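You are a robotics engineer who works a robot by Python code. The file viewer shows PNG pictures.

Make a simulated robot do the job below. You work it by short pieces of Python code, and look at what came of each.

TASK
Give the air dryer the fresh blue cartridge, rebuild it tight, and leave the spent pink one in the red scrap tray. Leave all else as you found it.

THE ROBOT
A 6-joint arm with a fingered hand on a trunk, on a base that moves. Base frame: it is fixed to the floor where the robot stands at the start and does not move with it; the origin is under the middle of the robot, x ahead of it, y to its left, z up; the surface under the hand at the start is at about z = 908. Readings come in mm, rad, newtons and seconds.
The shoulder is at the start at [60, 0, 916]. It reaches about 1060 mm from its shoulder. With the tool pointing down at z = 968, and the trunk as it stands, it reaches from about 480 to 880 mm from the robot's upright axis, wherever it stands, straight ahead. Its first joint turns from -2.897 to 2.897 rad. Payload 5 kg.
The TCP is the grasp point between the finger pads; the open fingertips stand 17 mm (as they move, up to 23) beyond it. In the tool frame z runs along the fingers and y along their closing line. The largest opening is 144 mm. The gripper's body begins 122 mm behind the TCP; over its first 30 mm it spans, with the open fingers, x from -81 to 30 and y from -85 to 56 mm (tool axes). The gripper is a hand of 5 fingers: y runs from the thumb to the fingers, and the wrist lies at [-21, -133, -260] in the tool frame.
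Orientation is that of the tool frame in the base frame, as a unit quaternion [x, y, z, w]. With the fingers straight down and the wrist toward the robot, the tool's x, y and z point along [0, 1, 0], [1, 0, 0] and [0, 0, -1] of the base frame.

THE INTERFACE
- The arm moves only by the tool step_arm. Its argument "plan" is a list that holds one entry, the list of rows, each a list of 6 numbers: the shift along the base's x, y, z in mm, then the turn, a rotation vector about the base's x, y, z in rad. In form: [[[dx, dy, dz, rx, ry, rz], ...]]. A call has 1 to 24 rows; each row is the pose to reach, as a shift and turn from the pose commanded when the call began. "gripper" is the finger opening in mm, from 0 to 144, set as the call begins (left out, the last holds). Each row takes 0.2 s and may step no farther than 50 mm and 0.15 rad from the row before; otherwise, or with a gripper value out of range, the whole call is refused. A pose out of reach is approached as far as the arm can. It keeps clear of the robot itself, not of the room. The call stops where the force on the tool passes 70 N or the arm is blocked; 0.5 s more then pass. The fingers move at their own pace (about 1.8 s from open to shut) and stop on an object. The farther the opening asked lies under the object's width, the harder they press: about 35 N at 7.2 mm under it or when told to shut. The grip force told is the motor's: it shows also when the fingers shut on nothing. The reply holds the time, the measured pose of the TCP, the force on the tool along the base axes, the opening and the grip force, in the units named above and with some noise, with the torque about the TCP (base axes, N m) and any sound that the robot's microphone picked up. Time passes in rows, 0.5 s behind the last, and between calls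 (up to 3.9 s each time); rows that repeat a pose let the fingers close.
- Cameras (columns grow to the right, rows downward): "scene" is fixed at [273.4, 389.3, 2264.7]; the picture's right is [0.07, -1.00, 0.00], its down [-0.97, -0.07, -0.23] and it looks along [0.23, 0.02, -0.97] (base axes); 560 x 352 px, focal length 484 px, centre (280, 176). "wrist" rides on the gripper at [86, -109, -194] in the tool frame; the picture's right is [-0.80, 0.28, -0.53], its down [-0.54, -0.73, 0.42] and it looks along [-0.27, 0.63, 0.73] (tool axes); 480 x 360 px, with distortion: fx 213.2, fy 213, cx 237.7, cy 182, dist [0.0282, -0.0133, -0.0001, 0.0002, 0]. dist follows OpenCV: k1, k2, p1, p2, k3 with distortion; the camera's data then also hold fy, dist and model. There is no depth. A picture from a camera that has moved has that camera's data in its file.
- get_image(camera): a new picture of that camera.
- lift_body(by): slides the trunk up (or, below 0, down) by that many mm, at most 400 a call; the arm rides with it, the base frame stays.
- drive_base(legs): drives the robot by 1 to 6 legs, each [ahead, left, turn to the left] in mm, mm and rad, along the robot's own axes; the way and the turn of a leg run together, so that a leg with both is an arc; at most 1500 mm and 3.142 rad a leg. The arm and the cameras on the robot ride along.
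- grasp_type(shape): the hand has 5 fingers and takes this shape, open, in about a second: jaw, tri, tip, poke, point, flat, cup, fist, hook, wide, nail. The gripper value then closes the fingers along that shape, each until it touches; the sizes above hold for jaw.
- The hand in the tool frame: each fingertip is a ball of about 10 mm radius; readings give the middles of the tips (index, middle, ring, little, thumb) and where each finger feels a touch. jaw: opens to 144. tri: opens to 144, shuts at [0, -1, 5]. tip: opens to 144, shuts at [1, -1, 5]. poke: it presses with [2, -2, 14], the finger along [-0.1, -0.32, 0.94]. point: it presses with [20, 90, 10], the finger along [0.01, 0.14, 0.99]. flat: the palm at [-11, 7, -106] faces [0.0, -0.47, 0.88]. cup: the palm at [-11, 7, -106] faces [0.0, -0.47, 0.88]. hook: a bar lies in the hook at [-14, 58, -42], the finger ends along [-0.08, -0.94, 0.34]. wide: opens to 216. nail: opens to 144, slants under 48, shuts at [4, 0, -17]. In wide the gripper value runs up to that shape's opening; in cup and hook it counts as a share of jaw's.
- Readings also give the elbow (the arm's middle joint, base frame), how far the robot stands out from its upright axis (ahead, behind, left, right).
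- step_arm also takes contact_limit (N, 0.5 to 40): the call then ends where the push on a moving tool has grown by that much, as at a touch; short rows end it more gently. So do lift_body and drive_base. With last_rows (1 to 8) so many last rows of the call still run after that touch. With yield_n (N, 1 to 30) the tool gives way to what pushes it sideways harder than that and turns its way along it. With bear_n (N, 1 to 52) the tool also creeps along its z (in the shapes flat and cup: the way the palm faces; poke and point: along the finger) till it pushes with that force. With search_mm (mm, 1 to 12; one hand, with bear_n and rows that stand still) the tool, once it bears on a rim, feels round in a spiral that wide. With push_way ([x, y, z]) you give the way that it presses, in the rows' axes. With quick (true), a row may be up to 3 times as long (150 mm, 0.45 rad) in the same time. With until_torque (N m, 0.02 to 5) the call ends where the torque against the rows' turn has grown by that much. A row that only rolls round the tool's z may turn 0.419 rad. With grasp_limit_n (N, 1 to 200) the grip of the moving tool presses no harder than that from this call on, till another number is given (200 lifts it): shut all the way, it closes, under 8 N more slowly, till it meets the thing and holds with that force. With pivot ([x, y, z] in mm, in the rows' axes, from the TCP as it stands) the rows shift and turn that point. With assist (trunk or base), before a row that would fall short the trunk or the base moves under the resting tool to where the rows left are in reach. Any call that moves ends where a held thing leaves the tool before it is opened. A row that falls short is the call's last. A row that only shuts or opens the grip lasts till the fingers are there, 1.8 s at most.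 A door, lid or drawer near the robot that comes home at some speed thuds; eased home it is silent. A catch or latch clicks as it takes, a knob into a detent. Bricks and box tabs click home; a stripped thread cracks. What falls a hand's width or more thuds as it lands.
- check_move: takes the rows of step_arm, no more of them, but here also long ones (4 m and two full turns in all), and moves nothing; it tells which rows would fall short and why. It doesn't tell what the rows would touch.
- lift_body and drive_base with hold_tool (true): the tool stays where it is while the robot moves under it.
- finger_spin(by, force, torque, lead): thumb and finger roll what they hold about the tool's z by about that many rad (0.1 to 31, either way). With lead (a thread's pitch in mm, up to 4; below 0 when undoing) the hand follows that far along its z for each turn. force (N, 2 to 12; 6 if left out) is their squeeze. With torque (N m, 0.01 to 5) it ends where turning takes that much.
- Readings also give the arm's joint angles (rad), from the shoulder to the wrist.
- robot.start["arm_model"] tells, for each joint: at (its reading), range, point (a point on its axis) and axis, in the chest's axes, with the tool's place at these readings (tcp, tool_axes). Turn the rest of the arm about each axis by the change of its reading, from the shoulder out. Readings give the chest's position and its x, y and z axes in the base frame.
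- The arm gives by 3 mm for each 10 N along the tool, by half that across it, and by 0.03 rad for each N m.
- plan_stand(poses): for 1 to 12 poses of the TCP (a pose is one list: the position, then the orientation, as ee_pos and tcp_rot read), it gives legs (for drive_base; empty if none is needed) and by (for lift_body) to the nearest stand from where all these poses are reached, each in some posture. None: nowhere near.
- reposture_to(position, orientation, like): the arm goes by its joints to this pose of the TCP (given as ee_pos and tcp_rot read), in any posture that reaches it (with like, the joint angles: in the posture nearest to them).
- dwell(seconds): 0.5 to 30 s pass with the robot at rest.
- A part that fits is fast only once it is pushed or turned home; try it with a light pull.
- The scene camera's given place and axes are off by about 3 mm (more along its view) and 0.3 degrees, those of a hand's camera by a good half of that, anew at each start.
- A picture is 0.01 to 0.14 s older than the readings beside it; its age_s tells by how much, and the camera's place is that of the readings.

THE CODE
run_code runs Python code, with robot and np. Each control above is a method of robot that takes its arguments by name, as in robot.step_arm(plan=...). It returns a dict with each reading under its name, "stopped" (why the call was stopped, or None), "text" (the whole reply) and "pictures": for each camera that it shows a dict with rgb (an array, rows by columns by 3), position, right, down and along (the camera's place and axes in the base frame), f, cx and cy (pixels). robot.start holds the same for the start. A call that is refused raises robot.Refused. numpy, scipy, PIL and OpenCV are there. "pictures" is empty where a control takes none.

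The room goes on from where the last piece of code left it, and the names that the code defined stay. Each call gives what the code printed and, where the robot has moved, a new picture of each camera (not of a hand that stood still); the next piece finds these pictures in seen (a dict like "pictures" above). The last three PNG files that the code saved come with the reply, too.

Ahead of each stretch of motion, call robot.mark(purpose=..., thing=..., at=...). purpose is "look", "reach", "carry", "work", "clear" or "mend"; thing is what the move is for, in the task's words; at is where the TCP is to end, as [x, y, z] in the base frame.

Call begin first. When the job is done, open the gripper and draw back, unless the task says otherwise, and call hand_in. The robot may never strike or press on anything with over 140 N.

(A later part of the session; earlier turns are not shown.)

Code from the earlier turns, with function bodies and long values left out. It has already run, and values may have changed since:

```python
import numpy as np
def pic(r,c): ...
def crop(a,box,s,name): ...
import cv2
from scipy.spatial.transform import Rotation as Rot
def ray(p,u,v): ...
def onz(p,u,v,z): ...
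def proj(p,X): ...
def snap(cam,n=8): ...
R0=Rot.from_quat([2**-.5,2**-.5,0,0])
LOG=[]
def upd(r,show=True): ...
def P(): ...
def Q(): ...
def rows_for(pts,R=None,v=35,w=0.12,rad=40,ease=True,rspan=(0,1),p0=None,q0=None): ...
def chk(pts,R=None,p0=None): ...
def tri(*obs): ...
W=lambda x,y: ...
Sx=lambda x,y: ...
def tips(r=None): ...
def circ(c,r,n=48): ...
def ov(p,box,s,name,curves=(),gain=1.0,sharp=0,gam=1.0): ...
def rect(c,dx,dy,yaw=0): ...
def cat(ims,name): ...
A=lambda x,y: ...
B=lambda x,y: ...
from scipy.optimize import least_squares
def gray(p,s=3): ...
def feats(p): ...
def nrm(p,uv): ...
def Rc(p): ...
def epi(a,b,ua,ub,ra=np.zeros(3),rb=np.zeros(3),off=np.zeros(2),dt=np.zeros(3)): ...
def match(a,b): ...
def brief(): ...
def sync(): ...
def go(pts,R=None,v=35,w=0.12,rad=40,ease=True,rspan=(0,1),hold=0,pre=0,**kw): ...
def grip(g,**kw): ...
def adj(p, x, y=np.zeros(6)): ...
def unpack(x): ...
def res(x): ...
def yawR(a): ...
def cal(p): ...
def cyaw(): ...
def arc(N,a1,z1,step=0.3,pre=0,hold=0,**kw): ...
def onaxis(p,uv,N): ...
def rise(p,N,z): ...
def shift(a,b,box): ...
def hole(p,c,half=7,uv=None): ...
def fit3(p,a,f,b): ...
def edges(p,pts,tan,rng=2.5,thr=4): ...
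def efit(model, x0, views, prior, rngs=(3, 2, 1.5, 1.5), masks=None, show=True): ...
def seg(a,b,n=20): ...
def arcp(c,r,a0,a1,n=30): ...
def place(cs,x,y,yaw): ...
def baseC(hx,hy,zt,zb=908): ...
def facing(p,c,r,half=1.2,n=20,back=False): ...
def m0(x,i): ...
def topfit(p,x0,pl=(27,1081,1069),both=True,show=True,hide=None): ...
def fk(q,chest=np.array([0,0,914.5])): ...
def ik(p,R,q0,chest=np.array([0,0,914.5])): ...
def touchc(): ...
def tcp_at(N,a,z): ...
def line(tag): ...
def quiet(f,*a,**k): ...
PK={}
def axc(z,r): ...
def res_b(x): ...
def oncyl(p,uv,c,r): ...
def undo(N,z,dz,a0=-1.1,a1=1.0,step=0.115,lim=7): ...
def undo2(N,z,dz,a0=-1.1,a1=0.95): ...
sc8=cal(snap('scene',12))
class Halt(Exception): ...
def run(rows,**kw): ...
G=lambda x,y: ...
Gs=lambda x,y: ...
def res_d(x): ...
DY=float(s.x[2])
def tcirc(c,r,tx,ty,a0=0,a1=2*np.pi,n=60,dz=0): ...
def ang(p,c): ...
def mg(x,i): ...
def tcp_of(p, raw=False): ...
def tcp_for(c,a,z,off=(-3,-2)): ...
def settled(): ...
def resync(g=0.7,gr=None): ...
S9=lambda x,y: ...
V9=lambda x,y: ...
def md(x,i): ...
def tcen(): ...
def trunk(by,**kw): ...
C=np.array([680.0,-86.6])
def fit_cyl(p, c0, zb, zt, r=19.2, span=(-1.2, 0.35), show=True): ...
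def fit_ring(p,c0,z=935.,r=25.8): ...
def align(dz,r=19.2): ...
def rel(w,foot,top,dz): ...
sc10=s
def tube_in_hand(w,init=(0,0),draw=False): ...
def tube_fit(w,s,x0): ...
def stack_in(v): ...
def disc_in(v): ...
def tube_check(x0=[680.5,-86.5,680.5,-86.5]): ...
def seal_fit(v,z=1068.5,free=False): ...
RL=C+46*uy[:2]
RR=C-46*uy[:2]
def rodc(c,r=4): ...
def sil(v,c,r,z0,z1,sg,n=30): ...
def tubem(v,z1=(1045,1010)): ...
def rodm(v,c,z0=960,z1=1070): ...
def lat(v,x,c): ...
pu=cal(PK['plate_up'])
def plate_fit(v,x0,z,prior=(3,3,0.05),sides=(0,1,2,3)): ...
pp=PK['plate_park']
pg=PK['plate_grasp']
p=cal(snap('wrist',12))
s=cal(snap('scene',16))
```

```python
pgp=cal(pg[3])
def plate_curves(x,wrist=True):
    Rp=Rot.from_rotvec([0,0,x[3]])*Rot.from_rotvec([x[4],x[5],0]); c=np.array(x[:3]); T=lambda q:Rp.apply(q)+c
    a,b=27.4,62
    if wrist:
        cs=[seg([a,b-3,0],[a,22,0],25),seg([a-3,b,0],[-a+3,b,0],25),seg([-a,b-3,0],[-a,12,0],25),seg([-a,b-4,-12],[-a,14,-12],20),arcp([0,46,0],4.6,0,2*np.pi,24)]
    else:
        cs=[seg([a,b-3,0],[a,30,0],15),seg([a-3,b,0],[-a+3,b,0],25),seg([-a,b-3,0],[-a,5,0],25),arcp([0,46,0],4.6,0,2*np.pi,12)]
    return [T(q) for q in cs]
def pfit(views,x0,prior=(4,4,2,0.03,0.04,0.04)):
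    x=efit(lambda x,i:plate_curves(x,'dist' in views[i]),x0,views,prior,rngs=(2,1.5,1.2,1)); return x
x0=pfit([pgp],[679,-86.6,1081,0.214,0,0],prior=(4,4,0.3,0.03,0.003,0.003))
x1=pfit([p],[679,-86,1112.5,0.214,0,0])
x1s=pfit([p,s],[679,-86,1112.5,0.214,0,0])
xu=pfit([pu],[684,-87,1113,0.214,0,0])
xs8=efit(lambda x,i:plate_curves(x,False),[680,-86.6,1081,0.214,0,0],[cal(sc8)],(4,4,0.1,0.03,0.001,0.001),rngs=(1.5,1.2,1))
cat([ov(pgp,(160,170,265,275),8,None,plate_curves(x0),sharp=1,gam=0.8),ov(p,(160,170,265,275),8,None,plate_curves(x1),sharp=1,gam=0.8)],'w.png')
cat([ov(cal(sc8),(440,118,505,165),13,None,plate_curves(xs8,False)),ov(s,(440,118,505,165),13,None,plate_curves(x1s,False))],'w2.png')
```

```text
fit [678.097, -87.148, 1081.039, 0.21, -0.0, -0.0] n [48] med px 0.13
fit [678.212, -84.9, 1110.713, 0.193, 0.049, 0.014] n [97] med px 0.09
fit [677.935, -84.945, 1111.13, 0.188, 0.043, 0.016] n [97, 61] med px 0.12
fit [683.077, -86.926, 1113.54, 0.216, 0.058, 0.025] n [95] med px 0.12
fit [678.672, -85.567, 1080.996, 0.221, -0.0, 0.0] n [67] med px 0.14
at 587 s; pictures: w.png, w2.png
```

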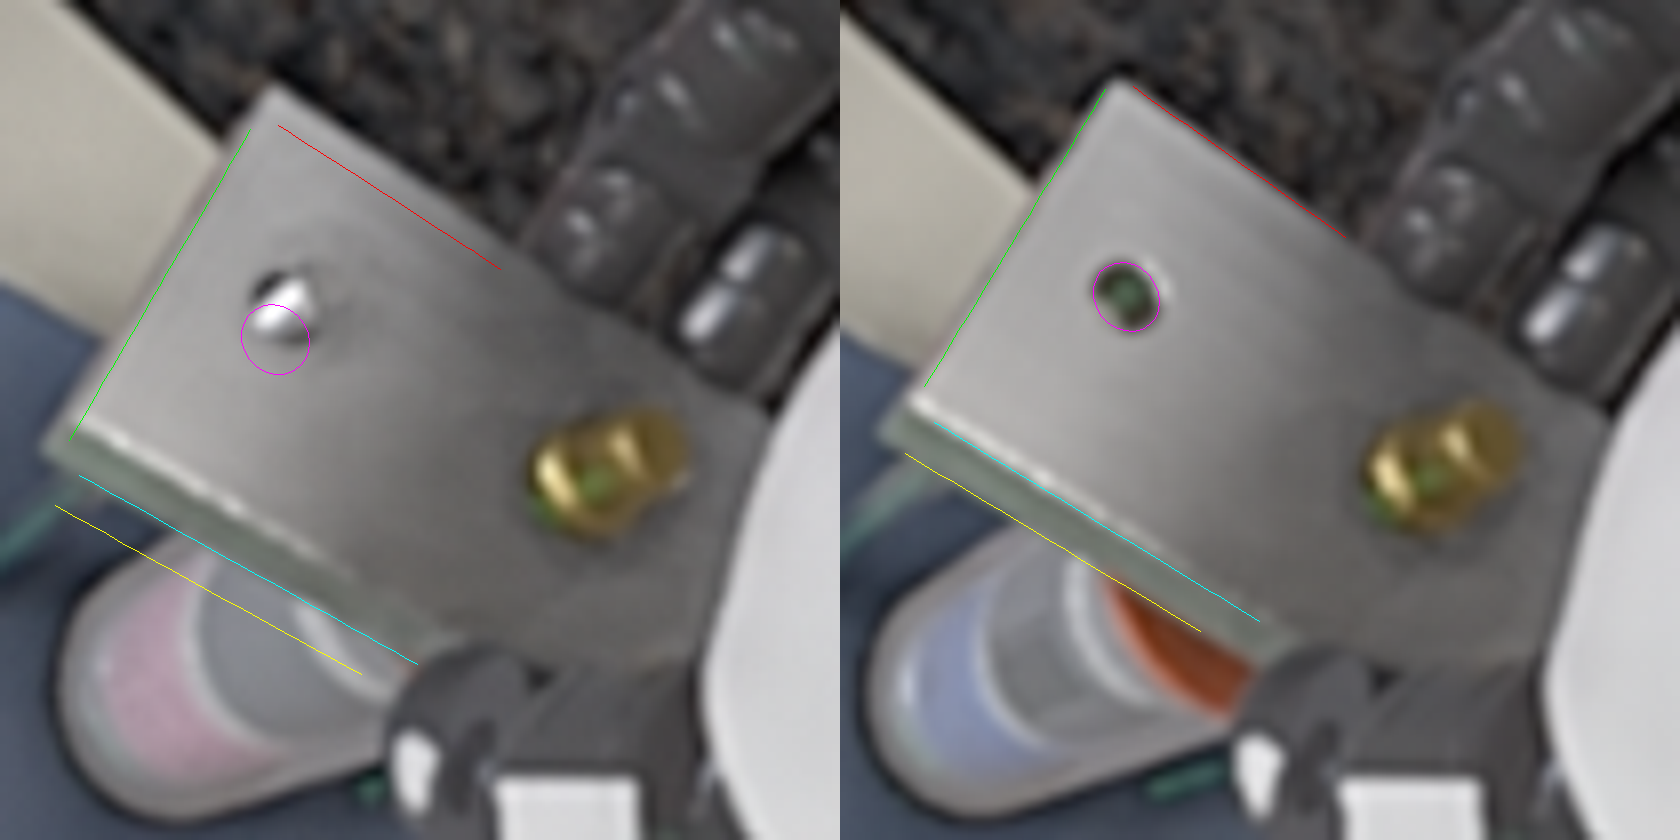

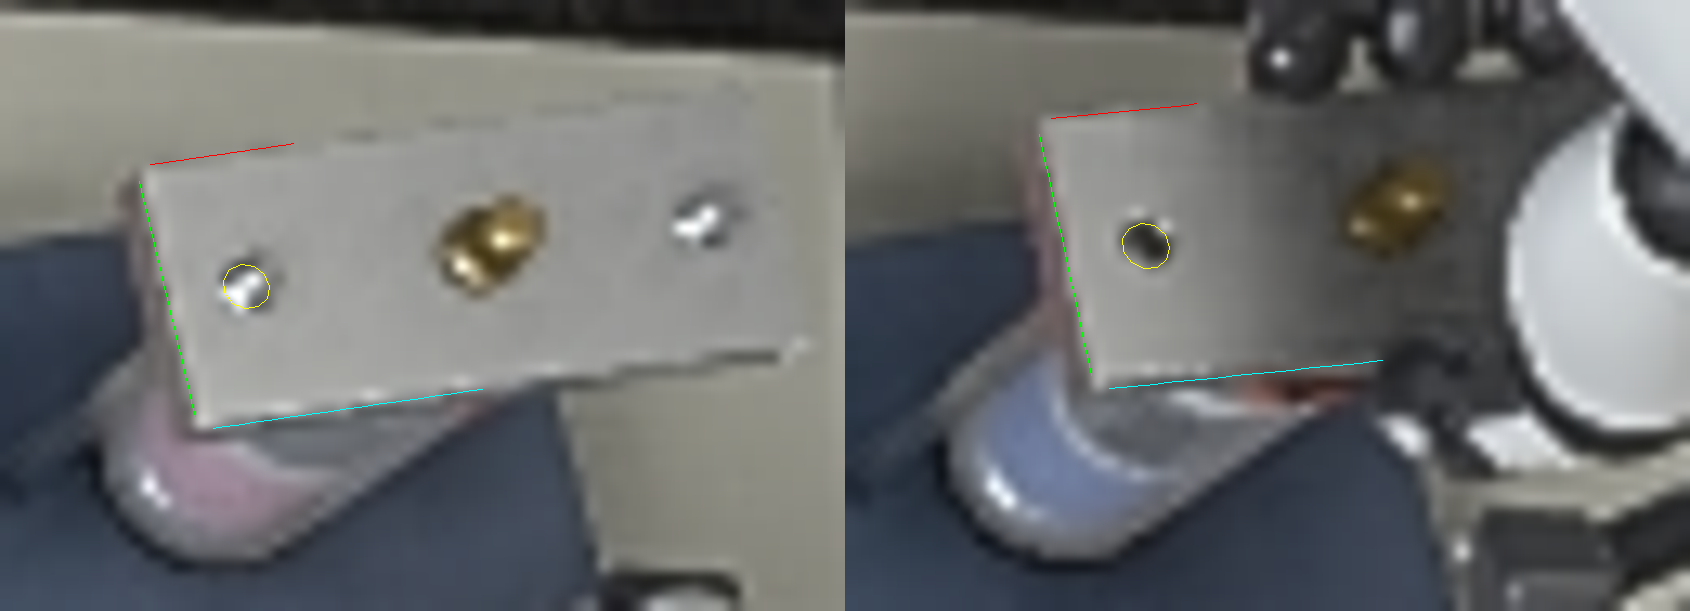

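```python
ppk=cal(pp[2]); sv=PK['side_view']; g2=PK['plate_grasp2'][2]
xa=pfit([ppk],[547,-176,937,0,0,0],prior=(4,4,4,0.03,0.06,0.06))
xb=pfit([sv],[546,-175,937,0,0,0],prior=(4,4,4,0.03,0.06,0.06))
xc=pfit([g2],[546,-175,937,0,0,0],prior=(4,4,4,0.03,0.06,0.06))
x0=pfit([pgp],[680,-85,1081,0.214,0.04,0],prior=(4,4,4,0.03,0.06,0.06))
x1=pfit([p],x1,prior=(4,4,4,0.03,0.06,0.06))
xu=pfit([pu],xu,prior=(4,4,4,0.03,0.06,0.06))
for nm,x,v in (('park',xa,ppk),('appr',xb,sv),('grasp2',xc,g2),('grasp1',x0,pgp),('up',xu,pu),('now',x1,p)):
    t,Rt=tcp_of(v); print(nm,'tcp',t,'plate in tool',Rt.inv().apply(x[:3]-t),'yaw rel',round(x[3]-(Rt*R0.inv()).as_rotvec()[2],3))
cat([ov(ppk,(160,170,265,275),8,None,plate_curves(xa),sharp=1,gam=0.8),ov(pgp,(160,170,265,275),8,None,plate_curves(x0),sharp=1,gam=0.8)],'w.png')
```

```text
fit [548.083, -177.012, 936.865, -0.049, -0.017, 0.006] n [100] med px 0.1
fit [547.272, -175.708, 934.171, -0.051, -0.045, 0.007] n [111] med px 0.09
fit [535.927, -173.815, 952.745, -0.071, -0.04, 0.008] n [78] med px 0.11
fit [681.956, -84.024, 1080.813, 0.219, 0.039, 0.007] n [88] med px 0.09
fit [678.202, -84.878, 1110.629, 0.193, 0.052, 0.014] n [97] med px 0.08
fit [683.035, -86.916, 1113.612, 0.217, 0.059, 0.027] n [96] med px 0.11
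park tcp [ 551. -177.  939.] plate in tool [-0.  -3.   2.1] yaw rel -0.047
appr tcp [ 550.3 -177.   967.6] plate in tool [ 1.2 -3.1 33.5] yaw rel -0.049
grasp2 tcp [ 549.3 -176.9  939.4] plate in tool [  3.  -13.3 -13.4] yaw rel -0.068
grasp1 tcp [ 685.2  -85.4 1082.9] plate in tool [ 2.1 -2.9  2.1] yaw rel 0.002
up tcp [ 686.5  -87.2 1114.5] plate in tool [ 1.  -3.4  0.9] yaw rel 0.002
now tcp [ 681.3  -85.7 1113. ] plate in tool [ 1.5 -2.8  2.4] yaw rel -0.021
at 587 s; pictures: w.png
```

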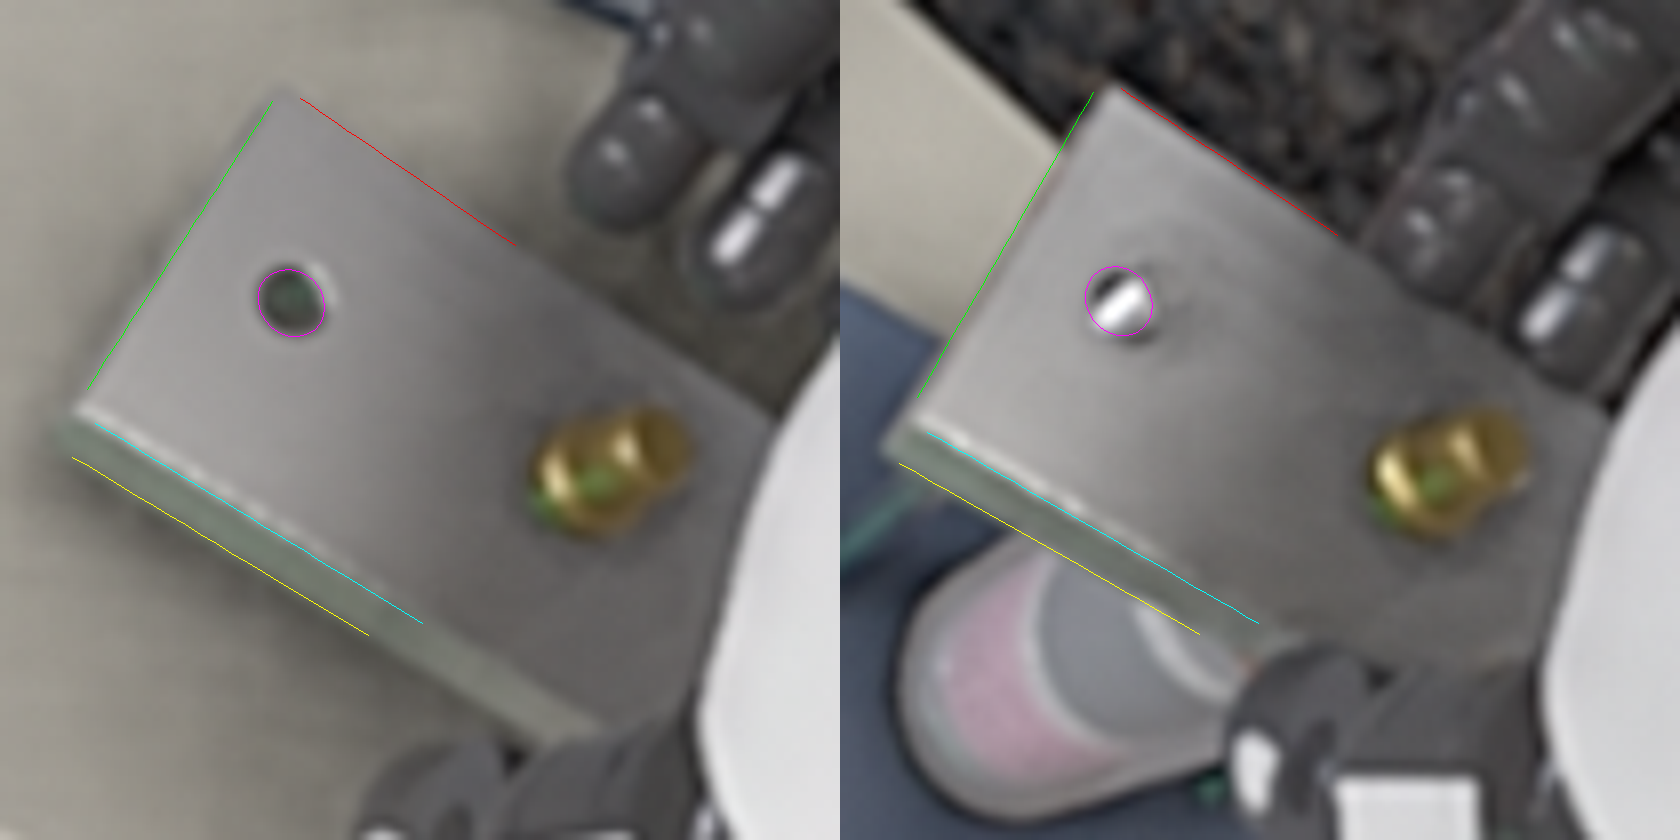

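```python
def base_curves(x,a,b,zt=931,full=False):
    Rb=Rot.from_rotvec([0,0,x[2]]); T=lambda q:Rb.apply(q)+[x[0],x[1],0]
    cs=[seg([a,b-3,zt],[a,b-22,zt],15),seg([a-4,b,zt],[-a+4,b,zt],40),seg([-a,b-5,zt],[-a,-b+5,zt],50),seg([-a+3,-b,zt],[-a+25,-b,zt],15)]
    return [T(q) for q in cs]
s10=cal(sc10)
def m(x,i):
    q=rect([x[0],x[1],931],2*x[3],2*x[4],x[2]); return [seg(q[8*k]+(q[8*k+7]-q[8*k])*0.05,q[8*k]+(q[8*k+7]-q[8*k])*0.95,40) for k in range(4)]
xb=efit(m,[*C,DY,50,78],[s10],[3,3,0.03,8,8],rngs=(1.5,1.5,1.5,1.2,1))
ov(s10,(415,125,500,185),14,'w2.png',m(xb,0))
ims=[]
for v in (pgp,p):
    ims.append(ov(v,(100,190,250,330),6,None,base_curves([*C,DY],xb[3],xb[4])+[seg([*RL,931],[*RL,1069]),seg([*RR,931],[*RR,1069])],sharp=1,gam=0.8))
cat(ims,'w.png')
```

```text
fit [677.889, -86.144, 0.221, 55.946, 79.937] n [151] med px 0.11
at 587 s; pictures: w2.png, w.png
```

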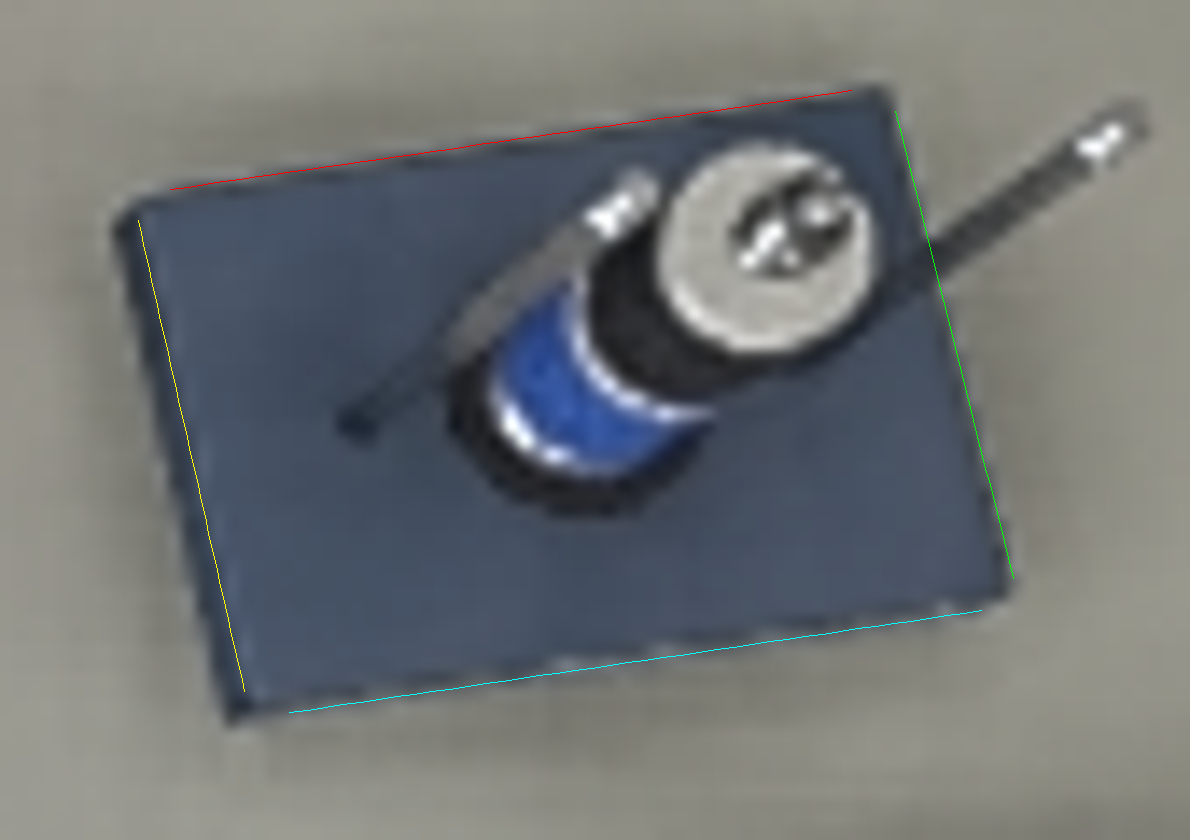

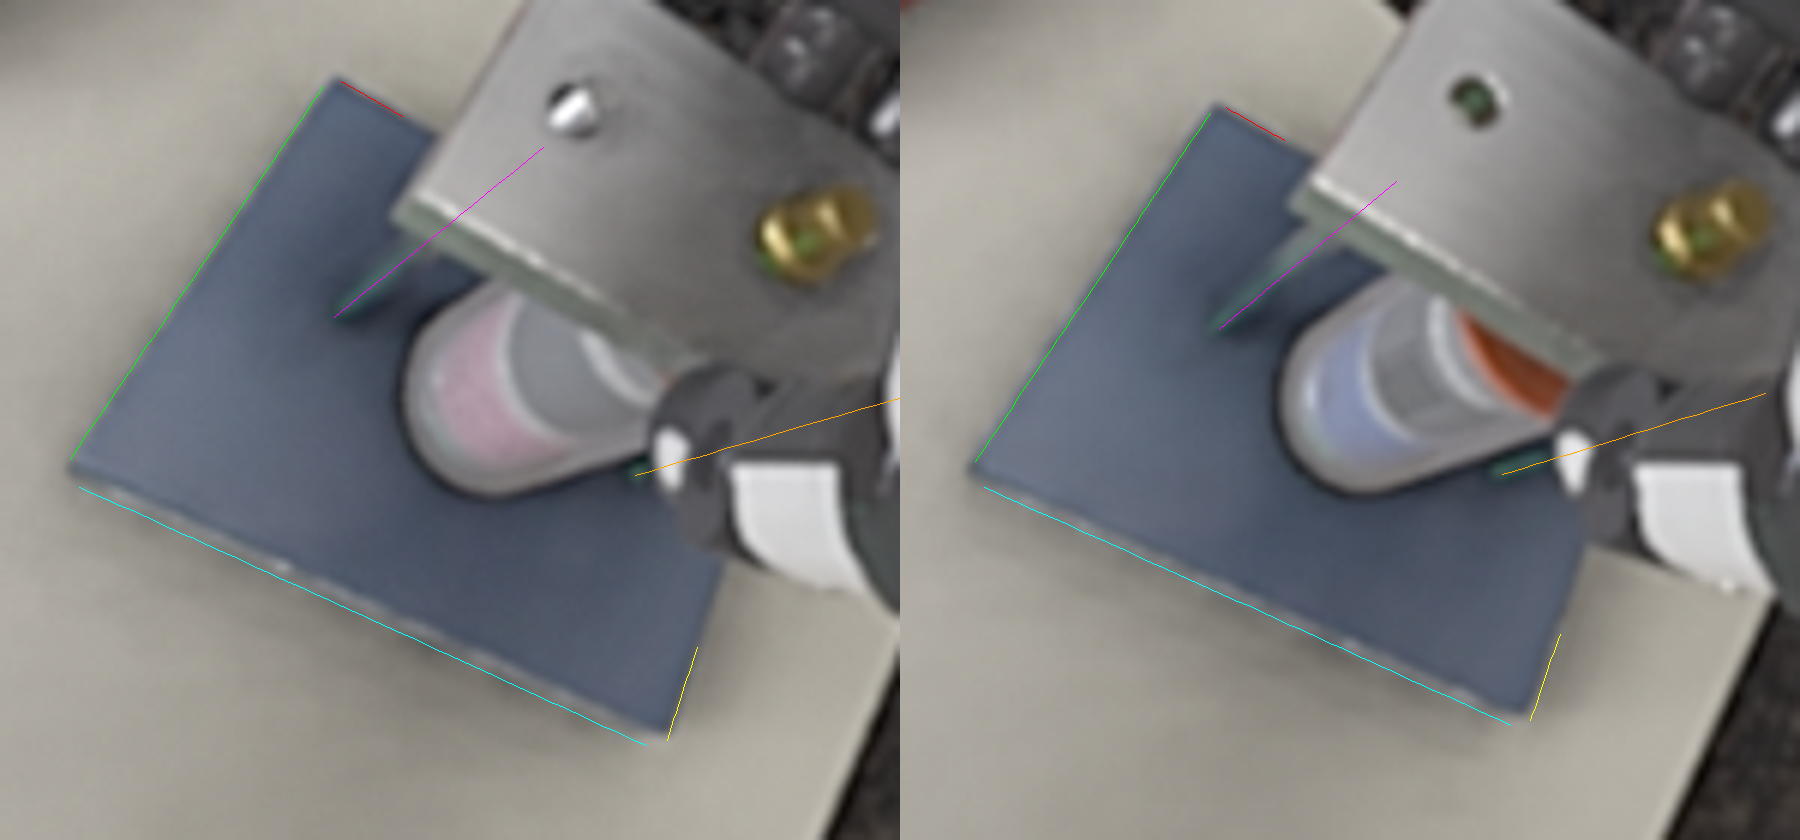

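```python
def bc(x):
    a,b=x[3],x[4]; Rb=Rot.from_rotvec([0,0,x[2]]); T=lambda q:Rb.apply(q)+[x[0],x[1],0]; zt=931
    cs=[seg([a,b-3,zt],[a,b-20,zt],15),seg([a-4,b,zt],[-a+4,b,zt],40),seg([-a,b-5,908],[-a,-b+5,908],50),seg([-a+3,-b,zt],[-a+25,-b,zt],15)]
    return [T(q) for q in cs]
res={}
for nm,v in (('g1',pgp),('up',pu),('now',p),('tube_in',PK['tube_in'])):
    x=efit(lambda x,i:bc(x),[681,-86,0.217,53.5,80],[v],[4,4,0.03,3,3],rngs=(2.5,1.5,1.2,1)); res[nm]=x
ab=np.mean([res[k][3:] for k in res],0); print(ab)
for nm,v in (('g1',pgp),('up',pu),('now',p),('tube_in',PK['tube_in'])):
    x=efit(lambda x,i:bc(x),[*res[nm][:3],*ab],[v],[4,4,0.03,0.01,0.01],rngs=(1.5,1.2,1)); res[nm]=x
    t,Rt=tcp_of(v); print(nm,'tcp-base',t-[x[0],x[1],0],'yaw',round((Rt*R0.inv()).as_rotvec()[2]-x[2],4),(Rt*R0.inv()).as_rotvec().round(4).tolist())
cat([ov(v,(100,190,250,330),6,None,bc(res[k]),sharp=1,gam=0.8) for k,v in (('g1',pgp),('now',p))],'w.png')
```

```text
fit [683.802, -86.135, 0.217, 53.086, 80.129] n [114] med px 0.1
fit [683.906, -86.318, 0.216, 53.189, 80.067] n [113] med px 0.07
fit [682.702, -84.886, 0.219, 53.295, 79.964] n [114] med px 0.09
fit [680.312, -84.063, 0.217, 53.352, 80.351] n [115] med px 0.1
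[53.2 80.1]
fit [683.898, -86.103, 0.219, 53.229, 80.128] n [115] med px 0.1
g1 tcp-base [   1.3    0.7 1082.9] yaw -0.0018 [-0.0066, -0.0063, 0.2168]
fit [683.936, -86.33, 0.216, 53.23, 80.127] n [113] med px 0.07
up tcp-base [   2.6   -0.8 1114.5] yaw -0.0014 [-0.0052, -0.0045, 0.2146]
fit [682.68, -85.004, 0.217, 53.231, 80.127] n [113] med px 0.08
now tcp-base [  -1.4   -0.7 1113. ] yaw -0.0033 [0.0002, -0.0004, 0.2141]
fit [680.214, -83.944, 0.217, 53.232, 80.129] n [114] med px 0.1
tube_in tcp-base [  -2.3    4.4 1127.5] yaw -0.0015 [-0.0016, -0.001, 0.2154]
at 587 s; pictures: w.png
```

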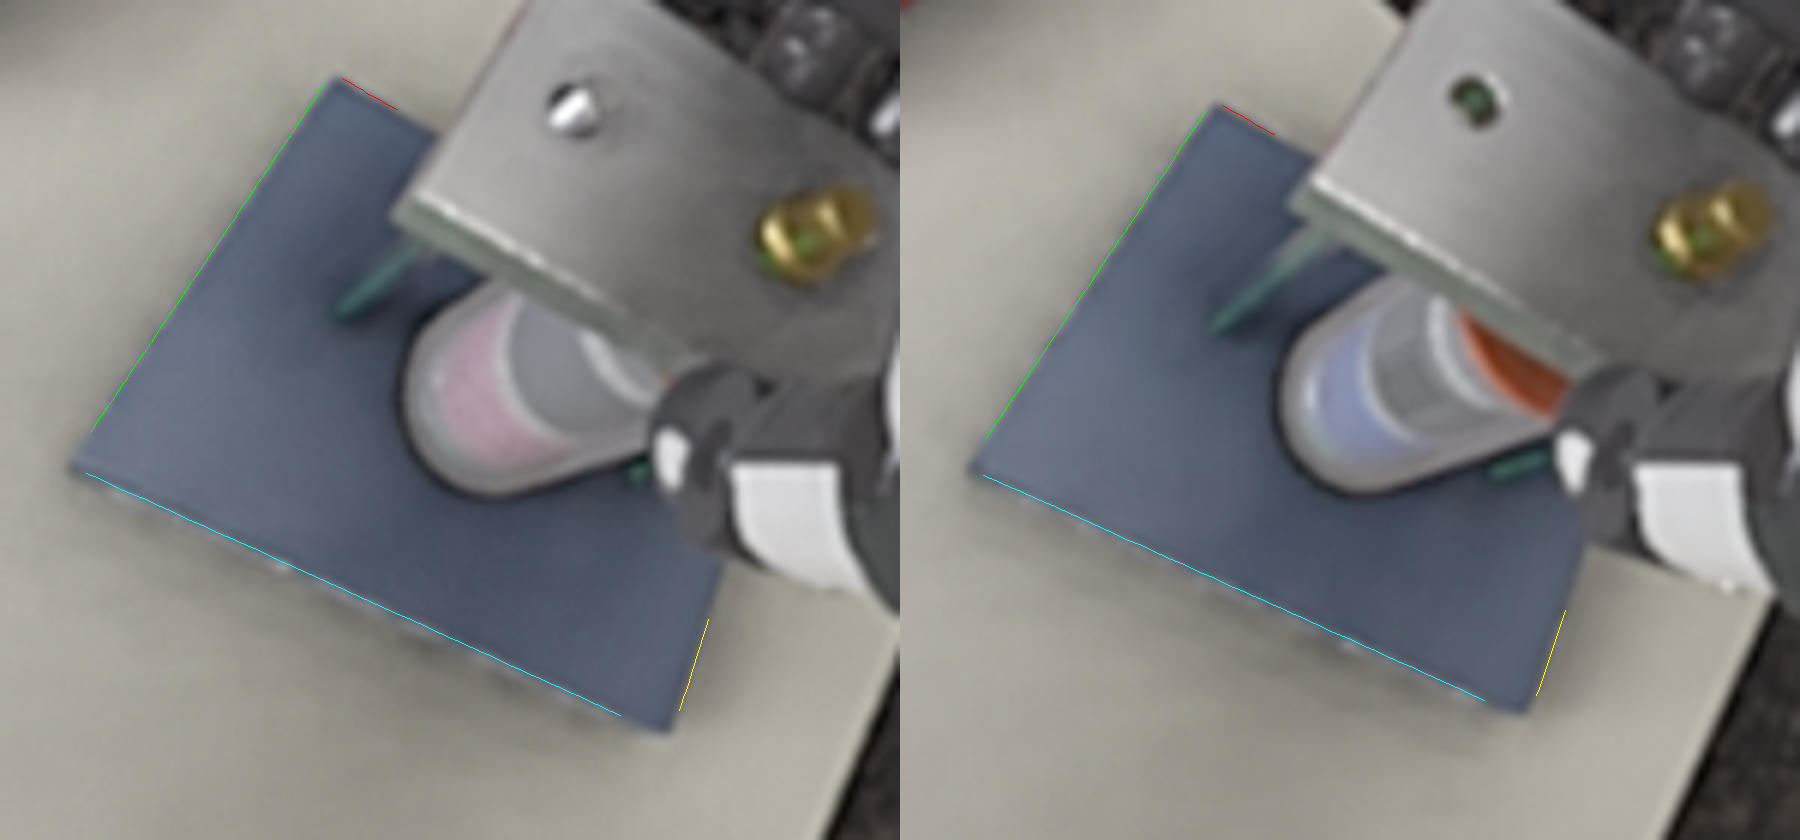

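```python
cat([ov(pgp,(0,0,480,360),2,None,[seg([x,-600,908],[x,500,908],60) for x in (950,1000,1050,1100)])],'w.png')
```

```text
at 587 s; pictures: w.png
```

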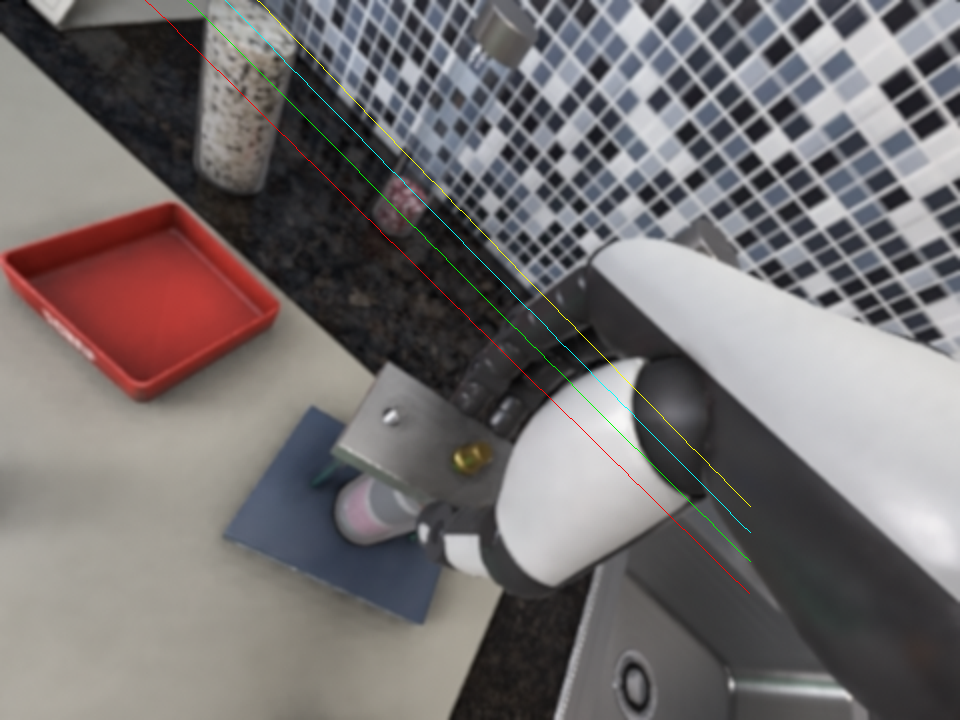

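```python
def rays_all(p,uv):
    K=np.array([[p['f'],0,p['cx']],[0,p['fy'],p['cy']],[0,0,1]])
    xy=cv2.undistortPoints(uv.reshape(-1,1,2).astype(float),K,np.array(p['dist'])).reshape(-1,2)
    return p['along']+xy[:,:1]*p['right']+xy[:,1:]*p['down']
WALL=[1080.0]; ZC=906.0
def world(p,uv,wx=None):
    wx=WALL[0] if wx is None else wx
    d=rays_all(p,uv); o=p['position']
    t1=np.where(d[:,2]<-1e-3,(ZC-o[2])/np.minimum(d[:,2],-1e-3),1e9); t2=np.where(d[:,0]>1e-3,(wx-o[0])/np.maximum(d[:,0],1e-3),1e9)
    return o+d*np.minimum(t1,t2)[:,None],t2<t1
HM=np.ones((360,480),np.uint8)
cv2.fillPoly(HM,[np.array([[195,250],[205,215],[215,185],[250,145],[290,118],[320,110],[345,100],[385,130],[480,165],[480,360],[390,360],[340,270],[290,305],[230,305],[200,290]])],0)
def gray(p): 
    g=p['rgb'].mean(2).astype(np.float32); g=np.log(g+12); g=g-cv2.GaussianBlur(g,(0,0),5); return np.clip(128+g*140,0,255).astype(np.uint8)
def move(p,y):
    q={k:v for k,v in p.items() if k!='sp'}; M=Rot.from_rotvec(y[:3]).as_matrix()@Rc(p); q['right'],q['down'],q['along']=M.T; q['position']=p['position']+y[3:6]; return q
def matches(v,ref):
    yy,xx=np.mgrid[0:360,0:480]; uv=np.c_[xx.ravel(),yy.ravel()]+0.5
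    X,isw=world(v,uv); q=(proj(ref,X)-0.5).reshape(360,480,2).astype(np.float32); front=((X-ref['position'])@ref['along']>50).reshape(360,480)
    Wd=cv2.remap(gray(ref),q[...,0],q[...,1],cv2.INTER_CUBIC); M=cv2.remap(HM,q[...,0],q[...,1],cv2.INTER_NEAREST)&HM&front
    Xr=X.reshape(360,480,3); isw=isw.reshape(360,480)
    ok=isw&(Xr[...,2]>930)|(~isw&(Xr[...,0]>800)&(Xr[...,0]<1060)&(Xr[...,1]>-240))|(~isw&(Xr[...,1]<-228)&(Xr[...,1]>-290)&(Xr[...,0]>490)&(Xr[...,0]<1060))
    M=cv2.erode((M&ok).astype(np.uint8),np.ones((9,9)))
    G=gray(v); f=cv2.goodFeaturesToTrack(Wd,500,0.01,7,mask=M)
    g,stt,er=cv2.calcOpticalFlowPyrLK(Wd,G,f,None,winSize=(13,13),maxLevel=1)
    f=f.reshape(-1,2); g=g.reshape(-1,2); nc=np.array([np.corrcoef(cv2.getRectSubPix(Wd,(13,13),tuple(map(float,a))).ravel(),cv2.getRectSubPix(G,(13,13),tuple(map(float,b))).ravel())[0,1] for a,b in zip(f,g)])
    k=(stt.ravel()==1)&(nc>0.85)&(np.linalg.norm(g-f,axis=1)<5)
    Xk,_=world(v,f[k]+0.5); return proj(ref,Xk),g[k]+0.5
def register(v,ref,xbase,freewall=False,show=True):
    a,b=matches(v,ref); cs=bc(xbase)
    P3=np.vstack([(c[1:]+c[:-1])/2 for c in cs]); Tn=np.vstack([np.diff(c,axis=0)/np.linalg.norm(np.diff(c,axis=0),axis=1)[:,None] for c in cs])
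    y=np.zeros(7)
    for rng in (2.5,1.5,1):
        vv=move(v,y); e,n,ok=edges(vv,P3,Tn,rng); ok&=HM[np.clip(e[:,1].astype(int),0,359),np.clip(e[:,0].astype(int),0,479)]>0
        def f(y):
            w=move(v,y); X,_=world(ref,a,WALL[0]+y[6])
            return np.r_[(proj(w,X)-b).ravel()/0.25,np.sum((proj(w,P3)-e)*n,1)[ok]/0.2,y[:3]/0.01,y[3:6]/[3,3,1.5],y[6]/(30 if freewall else 0.01)]
        so=least_squares(f,y,loss='cauchy',x_scale=[.003]*3+[1]*4); y=so.x
    if show: print('n',len(a),int(ok.sum()),'rot',y[:3].round(4).tolist(),'shift',y[3:],'med',np.median(np.abs(so.fun)).round(2))
    return move(v,y),y
for nm,v in (('up',pu),('now',p),('tube_in',PK['tube_in']),('side',sv)):
    w,y=register(v,pgp,res['g1'],True); t,Rt=tcp_of(w); print(nm,'tcp',t,(Rt*R0.inv()).as_rotvec().round(4).tolist())
print(tcp_of(pgp)[0],(tcp_of(pgp)[1]*R0.inv()).as_rotvec().round(4).tolist())
```

```text
numpy/lib/_function_base_impl.py:3065: RuntimeWarning: invalid value encountered in divide
  c /= stddev[:, None]
numpy/lib/_function_base_impl.py:3066: RuntimeWarning: invalid value encountered in divide
  c /= stddev[None, :]
n 306 112 rot [-0.0004, -0.0005, 0.0004] shift [-0.4  0.3  0.   3.3] med 0.18
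up tcp [ 686.3  -86.9 1114.6] [-0.0056, -0.005, 0.215]
n 299 110 rot [-0.0017, 0.0015, 0.0004] shift [ 1.7 -0.5  0.2  2.8] med 0.16
now tcp [ 682.7  -86.5 1113.1] [-0.0014, 0.0013, 0.2145]
n 240 113 rot [-0.0023, -0.0026, -0.0004] shift [ 2.8 -1.3 -1.5  4.2] med 0.17
tube_in tcp [ 681.2  -81.4 1126.5] [-0.0042, -0.0033, 0.2151]
n 14 97 rot [0.0002, -0.0037, 0.0004] shift [-0.1 -0.7  0.4  2.6] med 0.27
side tcp [ 551.  -177.7  968.4] [0.0026, -0.0068, -0.002]
[ 685.2  -85.4 1082.9] [-0.0066, -0.0063, 0.2168]
at 587 s; pictures: none, as the robot has not moved
```

```python
s8=cal(sc8)
for v,z in ((s8,1081),(s,1081+30.2-0.3)):
    for tilt in (0,0.03):
        x=efit(lambda x,i:plate_curves(x,False),[679,-85.6,z,0.21,tilt if v is s else 0,0],[v],(4,4,0.01,0.04,0.001,0.001),rngs=(1.5,1.2,1))
print(shift(s8,s,(420,132,445,180)))
# fitting as a point feature
def brass(v,box):
    x0,y0,x1,y1=box; a=v['rgb'][y0:y1,x0:x1]; w=np.clip((a[...,0]-a[...,2])/(a.sum(2)+30)-0.05,0,None); yy,xx=np.mgrid[y0:y1,x0:x1]+0.5
    return (w*xx).sum()/w.sum(),(w*yy).sum()/w.sum()
print(onz(s8,*brass(s8,(470,130,486,144)),1089),onz(s,*brass(s,(475,127,490,140)),1119))
```

```text
fit [678.668, -85.557, 1081.0, 0.22, -0.0, 0.0] n [63] med px 0.12
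fit [678.668, -85.557, 1081.0, 0.22, -0.0, 0.0] n [63] med px 0.12
fit [676.203, -86.32, 1110.9, 0.143, 0.0, 0.0] n [63] med px 0.19
fit [676.018, -85.654, 1110.9, 0.151, 0.03, 0.0] n [64] med px 0.18
[0.05000000074505806, -0.14000000059604645]
[ 678.5  -86.2 1089. ] [ 678.4  -85.8 1119. ]
at 587 s; pictures: none, as the robot has not moved
```

```python
s=cal(snap('scene',40))
cat([ov(s,(448,118,505,155),26,None,[],sharp=0.7,gam=0.7)],'w.png')
cat([ov(s8,(445,121,505,158),25,None,[],sharp=0.7,gam=1.0)],'w2.png')
```

```text
at 587 s; pictures: w.png, w2.png
```

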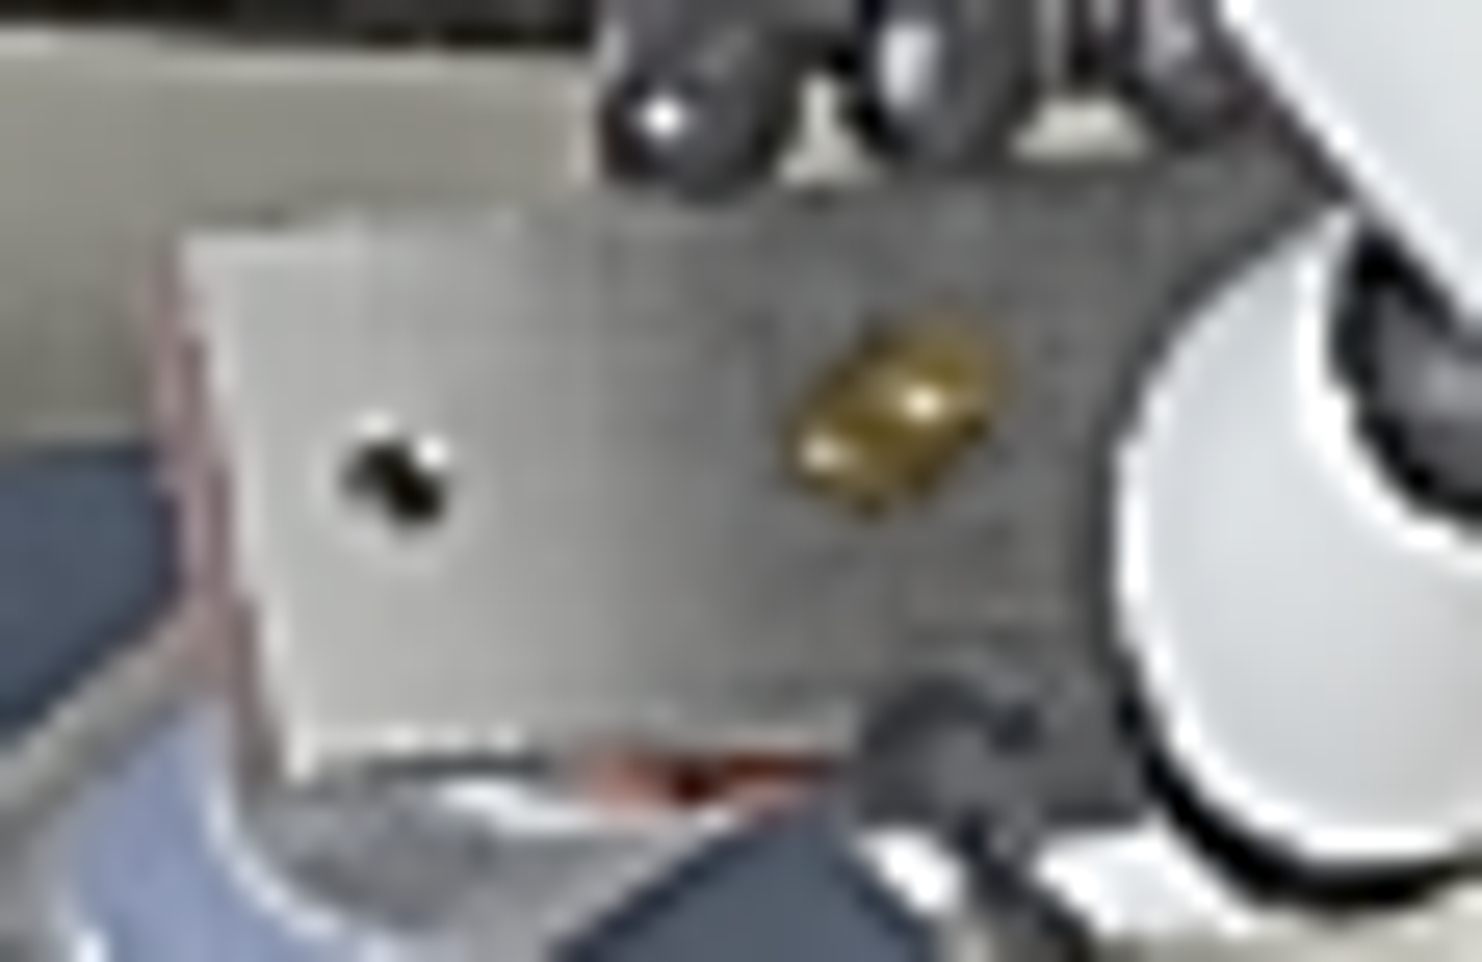

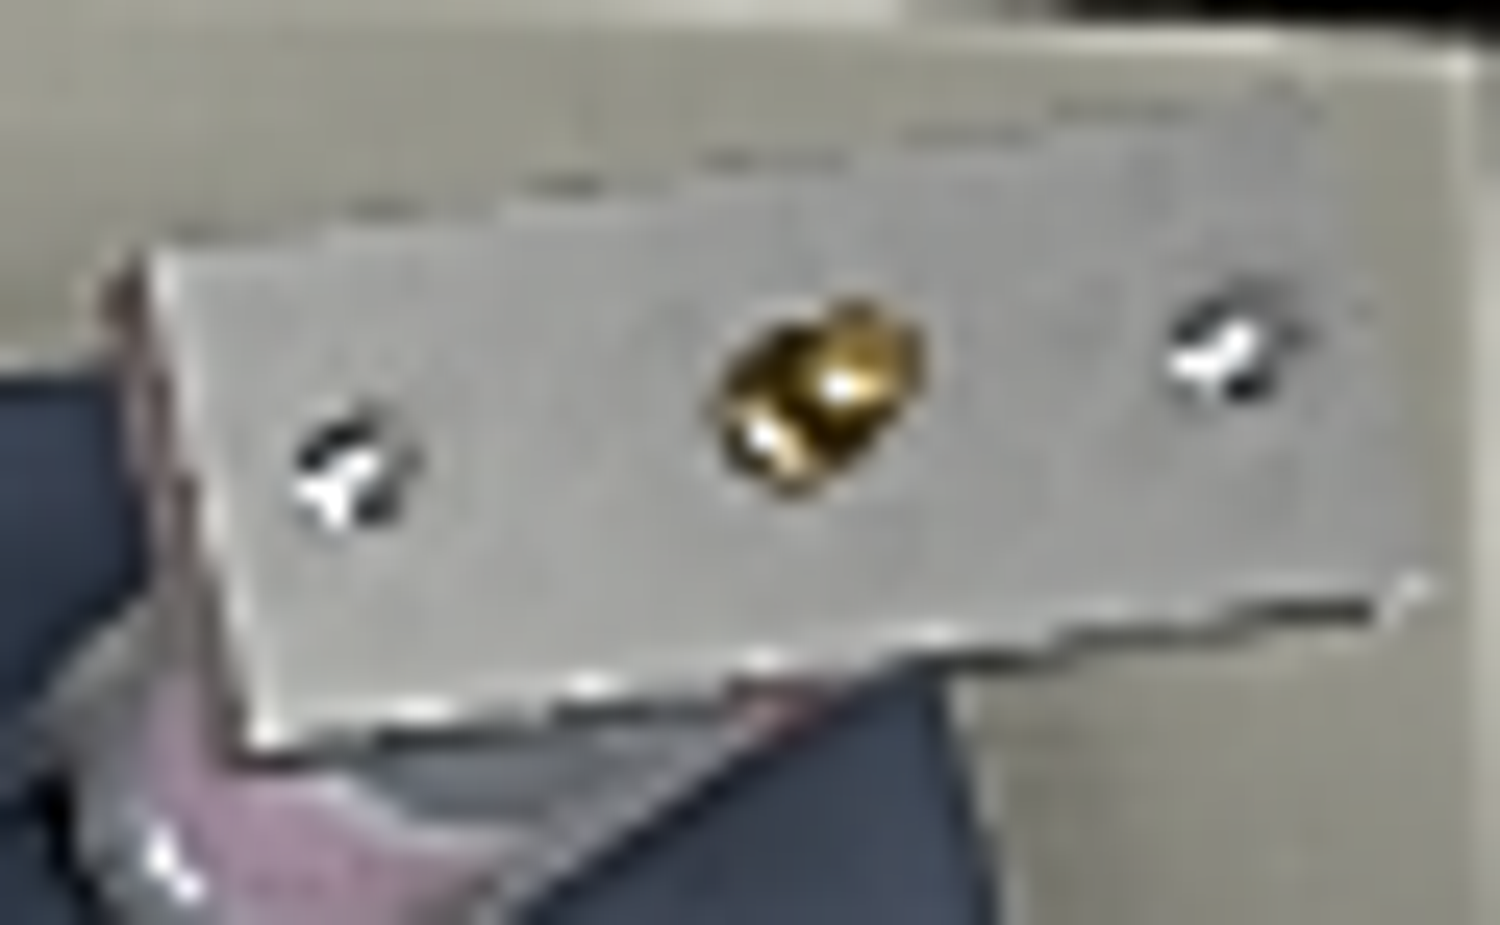

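```python
for r_ in LOG:
    if r_.get('shape')=='jaw' and r_.get('touch') and sum(x is not None for x in r_['touch'])>=4 and 40<r_['width']<52: print(r_['t'],r_['ee_pos'],[x for x in r_['touch'] if x],r_['fingertips'][:3])
cat([ov(pgp,(160,175,262,262),9,None,[],sharp=0.8,gam=0.7),ov(p,(160,175,262,262),9,None,[],sharp=0.8,gam=0.7)],'w.png')
```

```text
373.5 [681.0, -86.3, 1082.4] [[9.2, 24.5, 6.5], [-16.3, 24.2, 5.8], [-39.0, 24.0, 4.0], [-0.2, -30.5, 4.1]] [[8.3, 32.3, 6.0], [-16.7, 32.4, 6.3], [-39.0, 30.9, 0.2]]
375.5 [682.9, -86.9, 1115.3] [[8.6, 24.9, 5.5], [-15.7, 24.5, 6.3], [-39.3, 24.3, 4.6], [-0.6, -29.3, 3.9]] [[8.7, 32.2, 6.7], [-16.7, 32.4, 6.3], [-39.0, 30.9, 0.2]]
378.4 [545.3, -178.9, 962.1] [[9.2, 23.6, 5.6], [-17.2, 24.0, 6.2], [-38.8, 23.9, 5.0], [-0.4, -29.5, 4.1]] [[8.7, 32.2, 6.7], [-16.7, 32.4, 6.3], [-39.0, 30.9, 0.2]]
380.4 [547.0, -175.3, 942.1] [[8.5, 25.0, 6.0], [-16.1, 24.2, 5.1], [-37.9, 22.7, 4.5], [0.3, -28.8, 5.1]] [[8.5, 31.9, 6.1], [-16.7, 32.4, 6.3], [-38.0, 30.2, 0.5]]
583.3 [548.3, -177.5, 939.7] [[8.8, 24.8, 6.3], [-14.8, 24.5, 5.4], [-37.9, 22.0, 3.5], [-0.4, -30.1, 4.0]] [[8.1, 32.0, 5.6], [-16.0, 31.7, 4.7], [-38.0, 30.0, 0.5]]
586.7 [679.7, -86.5, 1113.8] [[9.2, 25.3, 5.4], [-15.9, 23.7, 5.2], [-38.8, 23.4, 2.9], [-0.8, -30.3, 4.2]] [[8.1, 32.0, 5.6], [-16.0, 31.7, 4.7], [-38.0, 30.0, 0.5]]
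at 587 s; pictures: w.png
```

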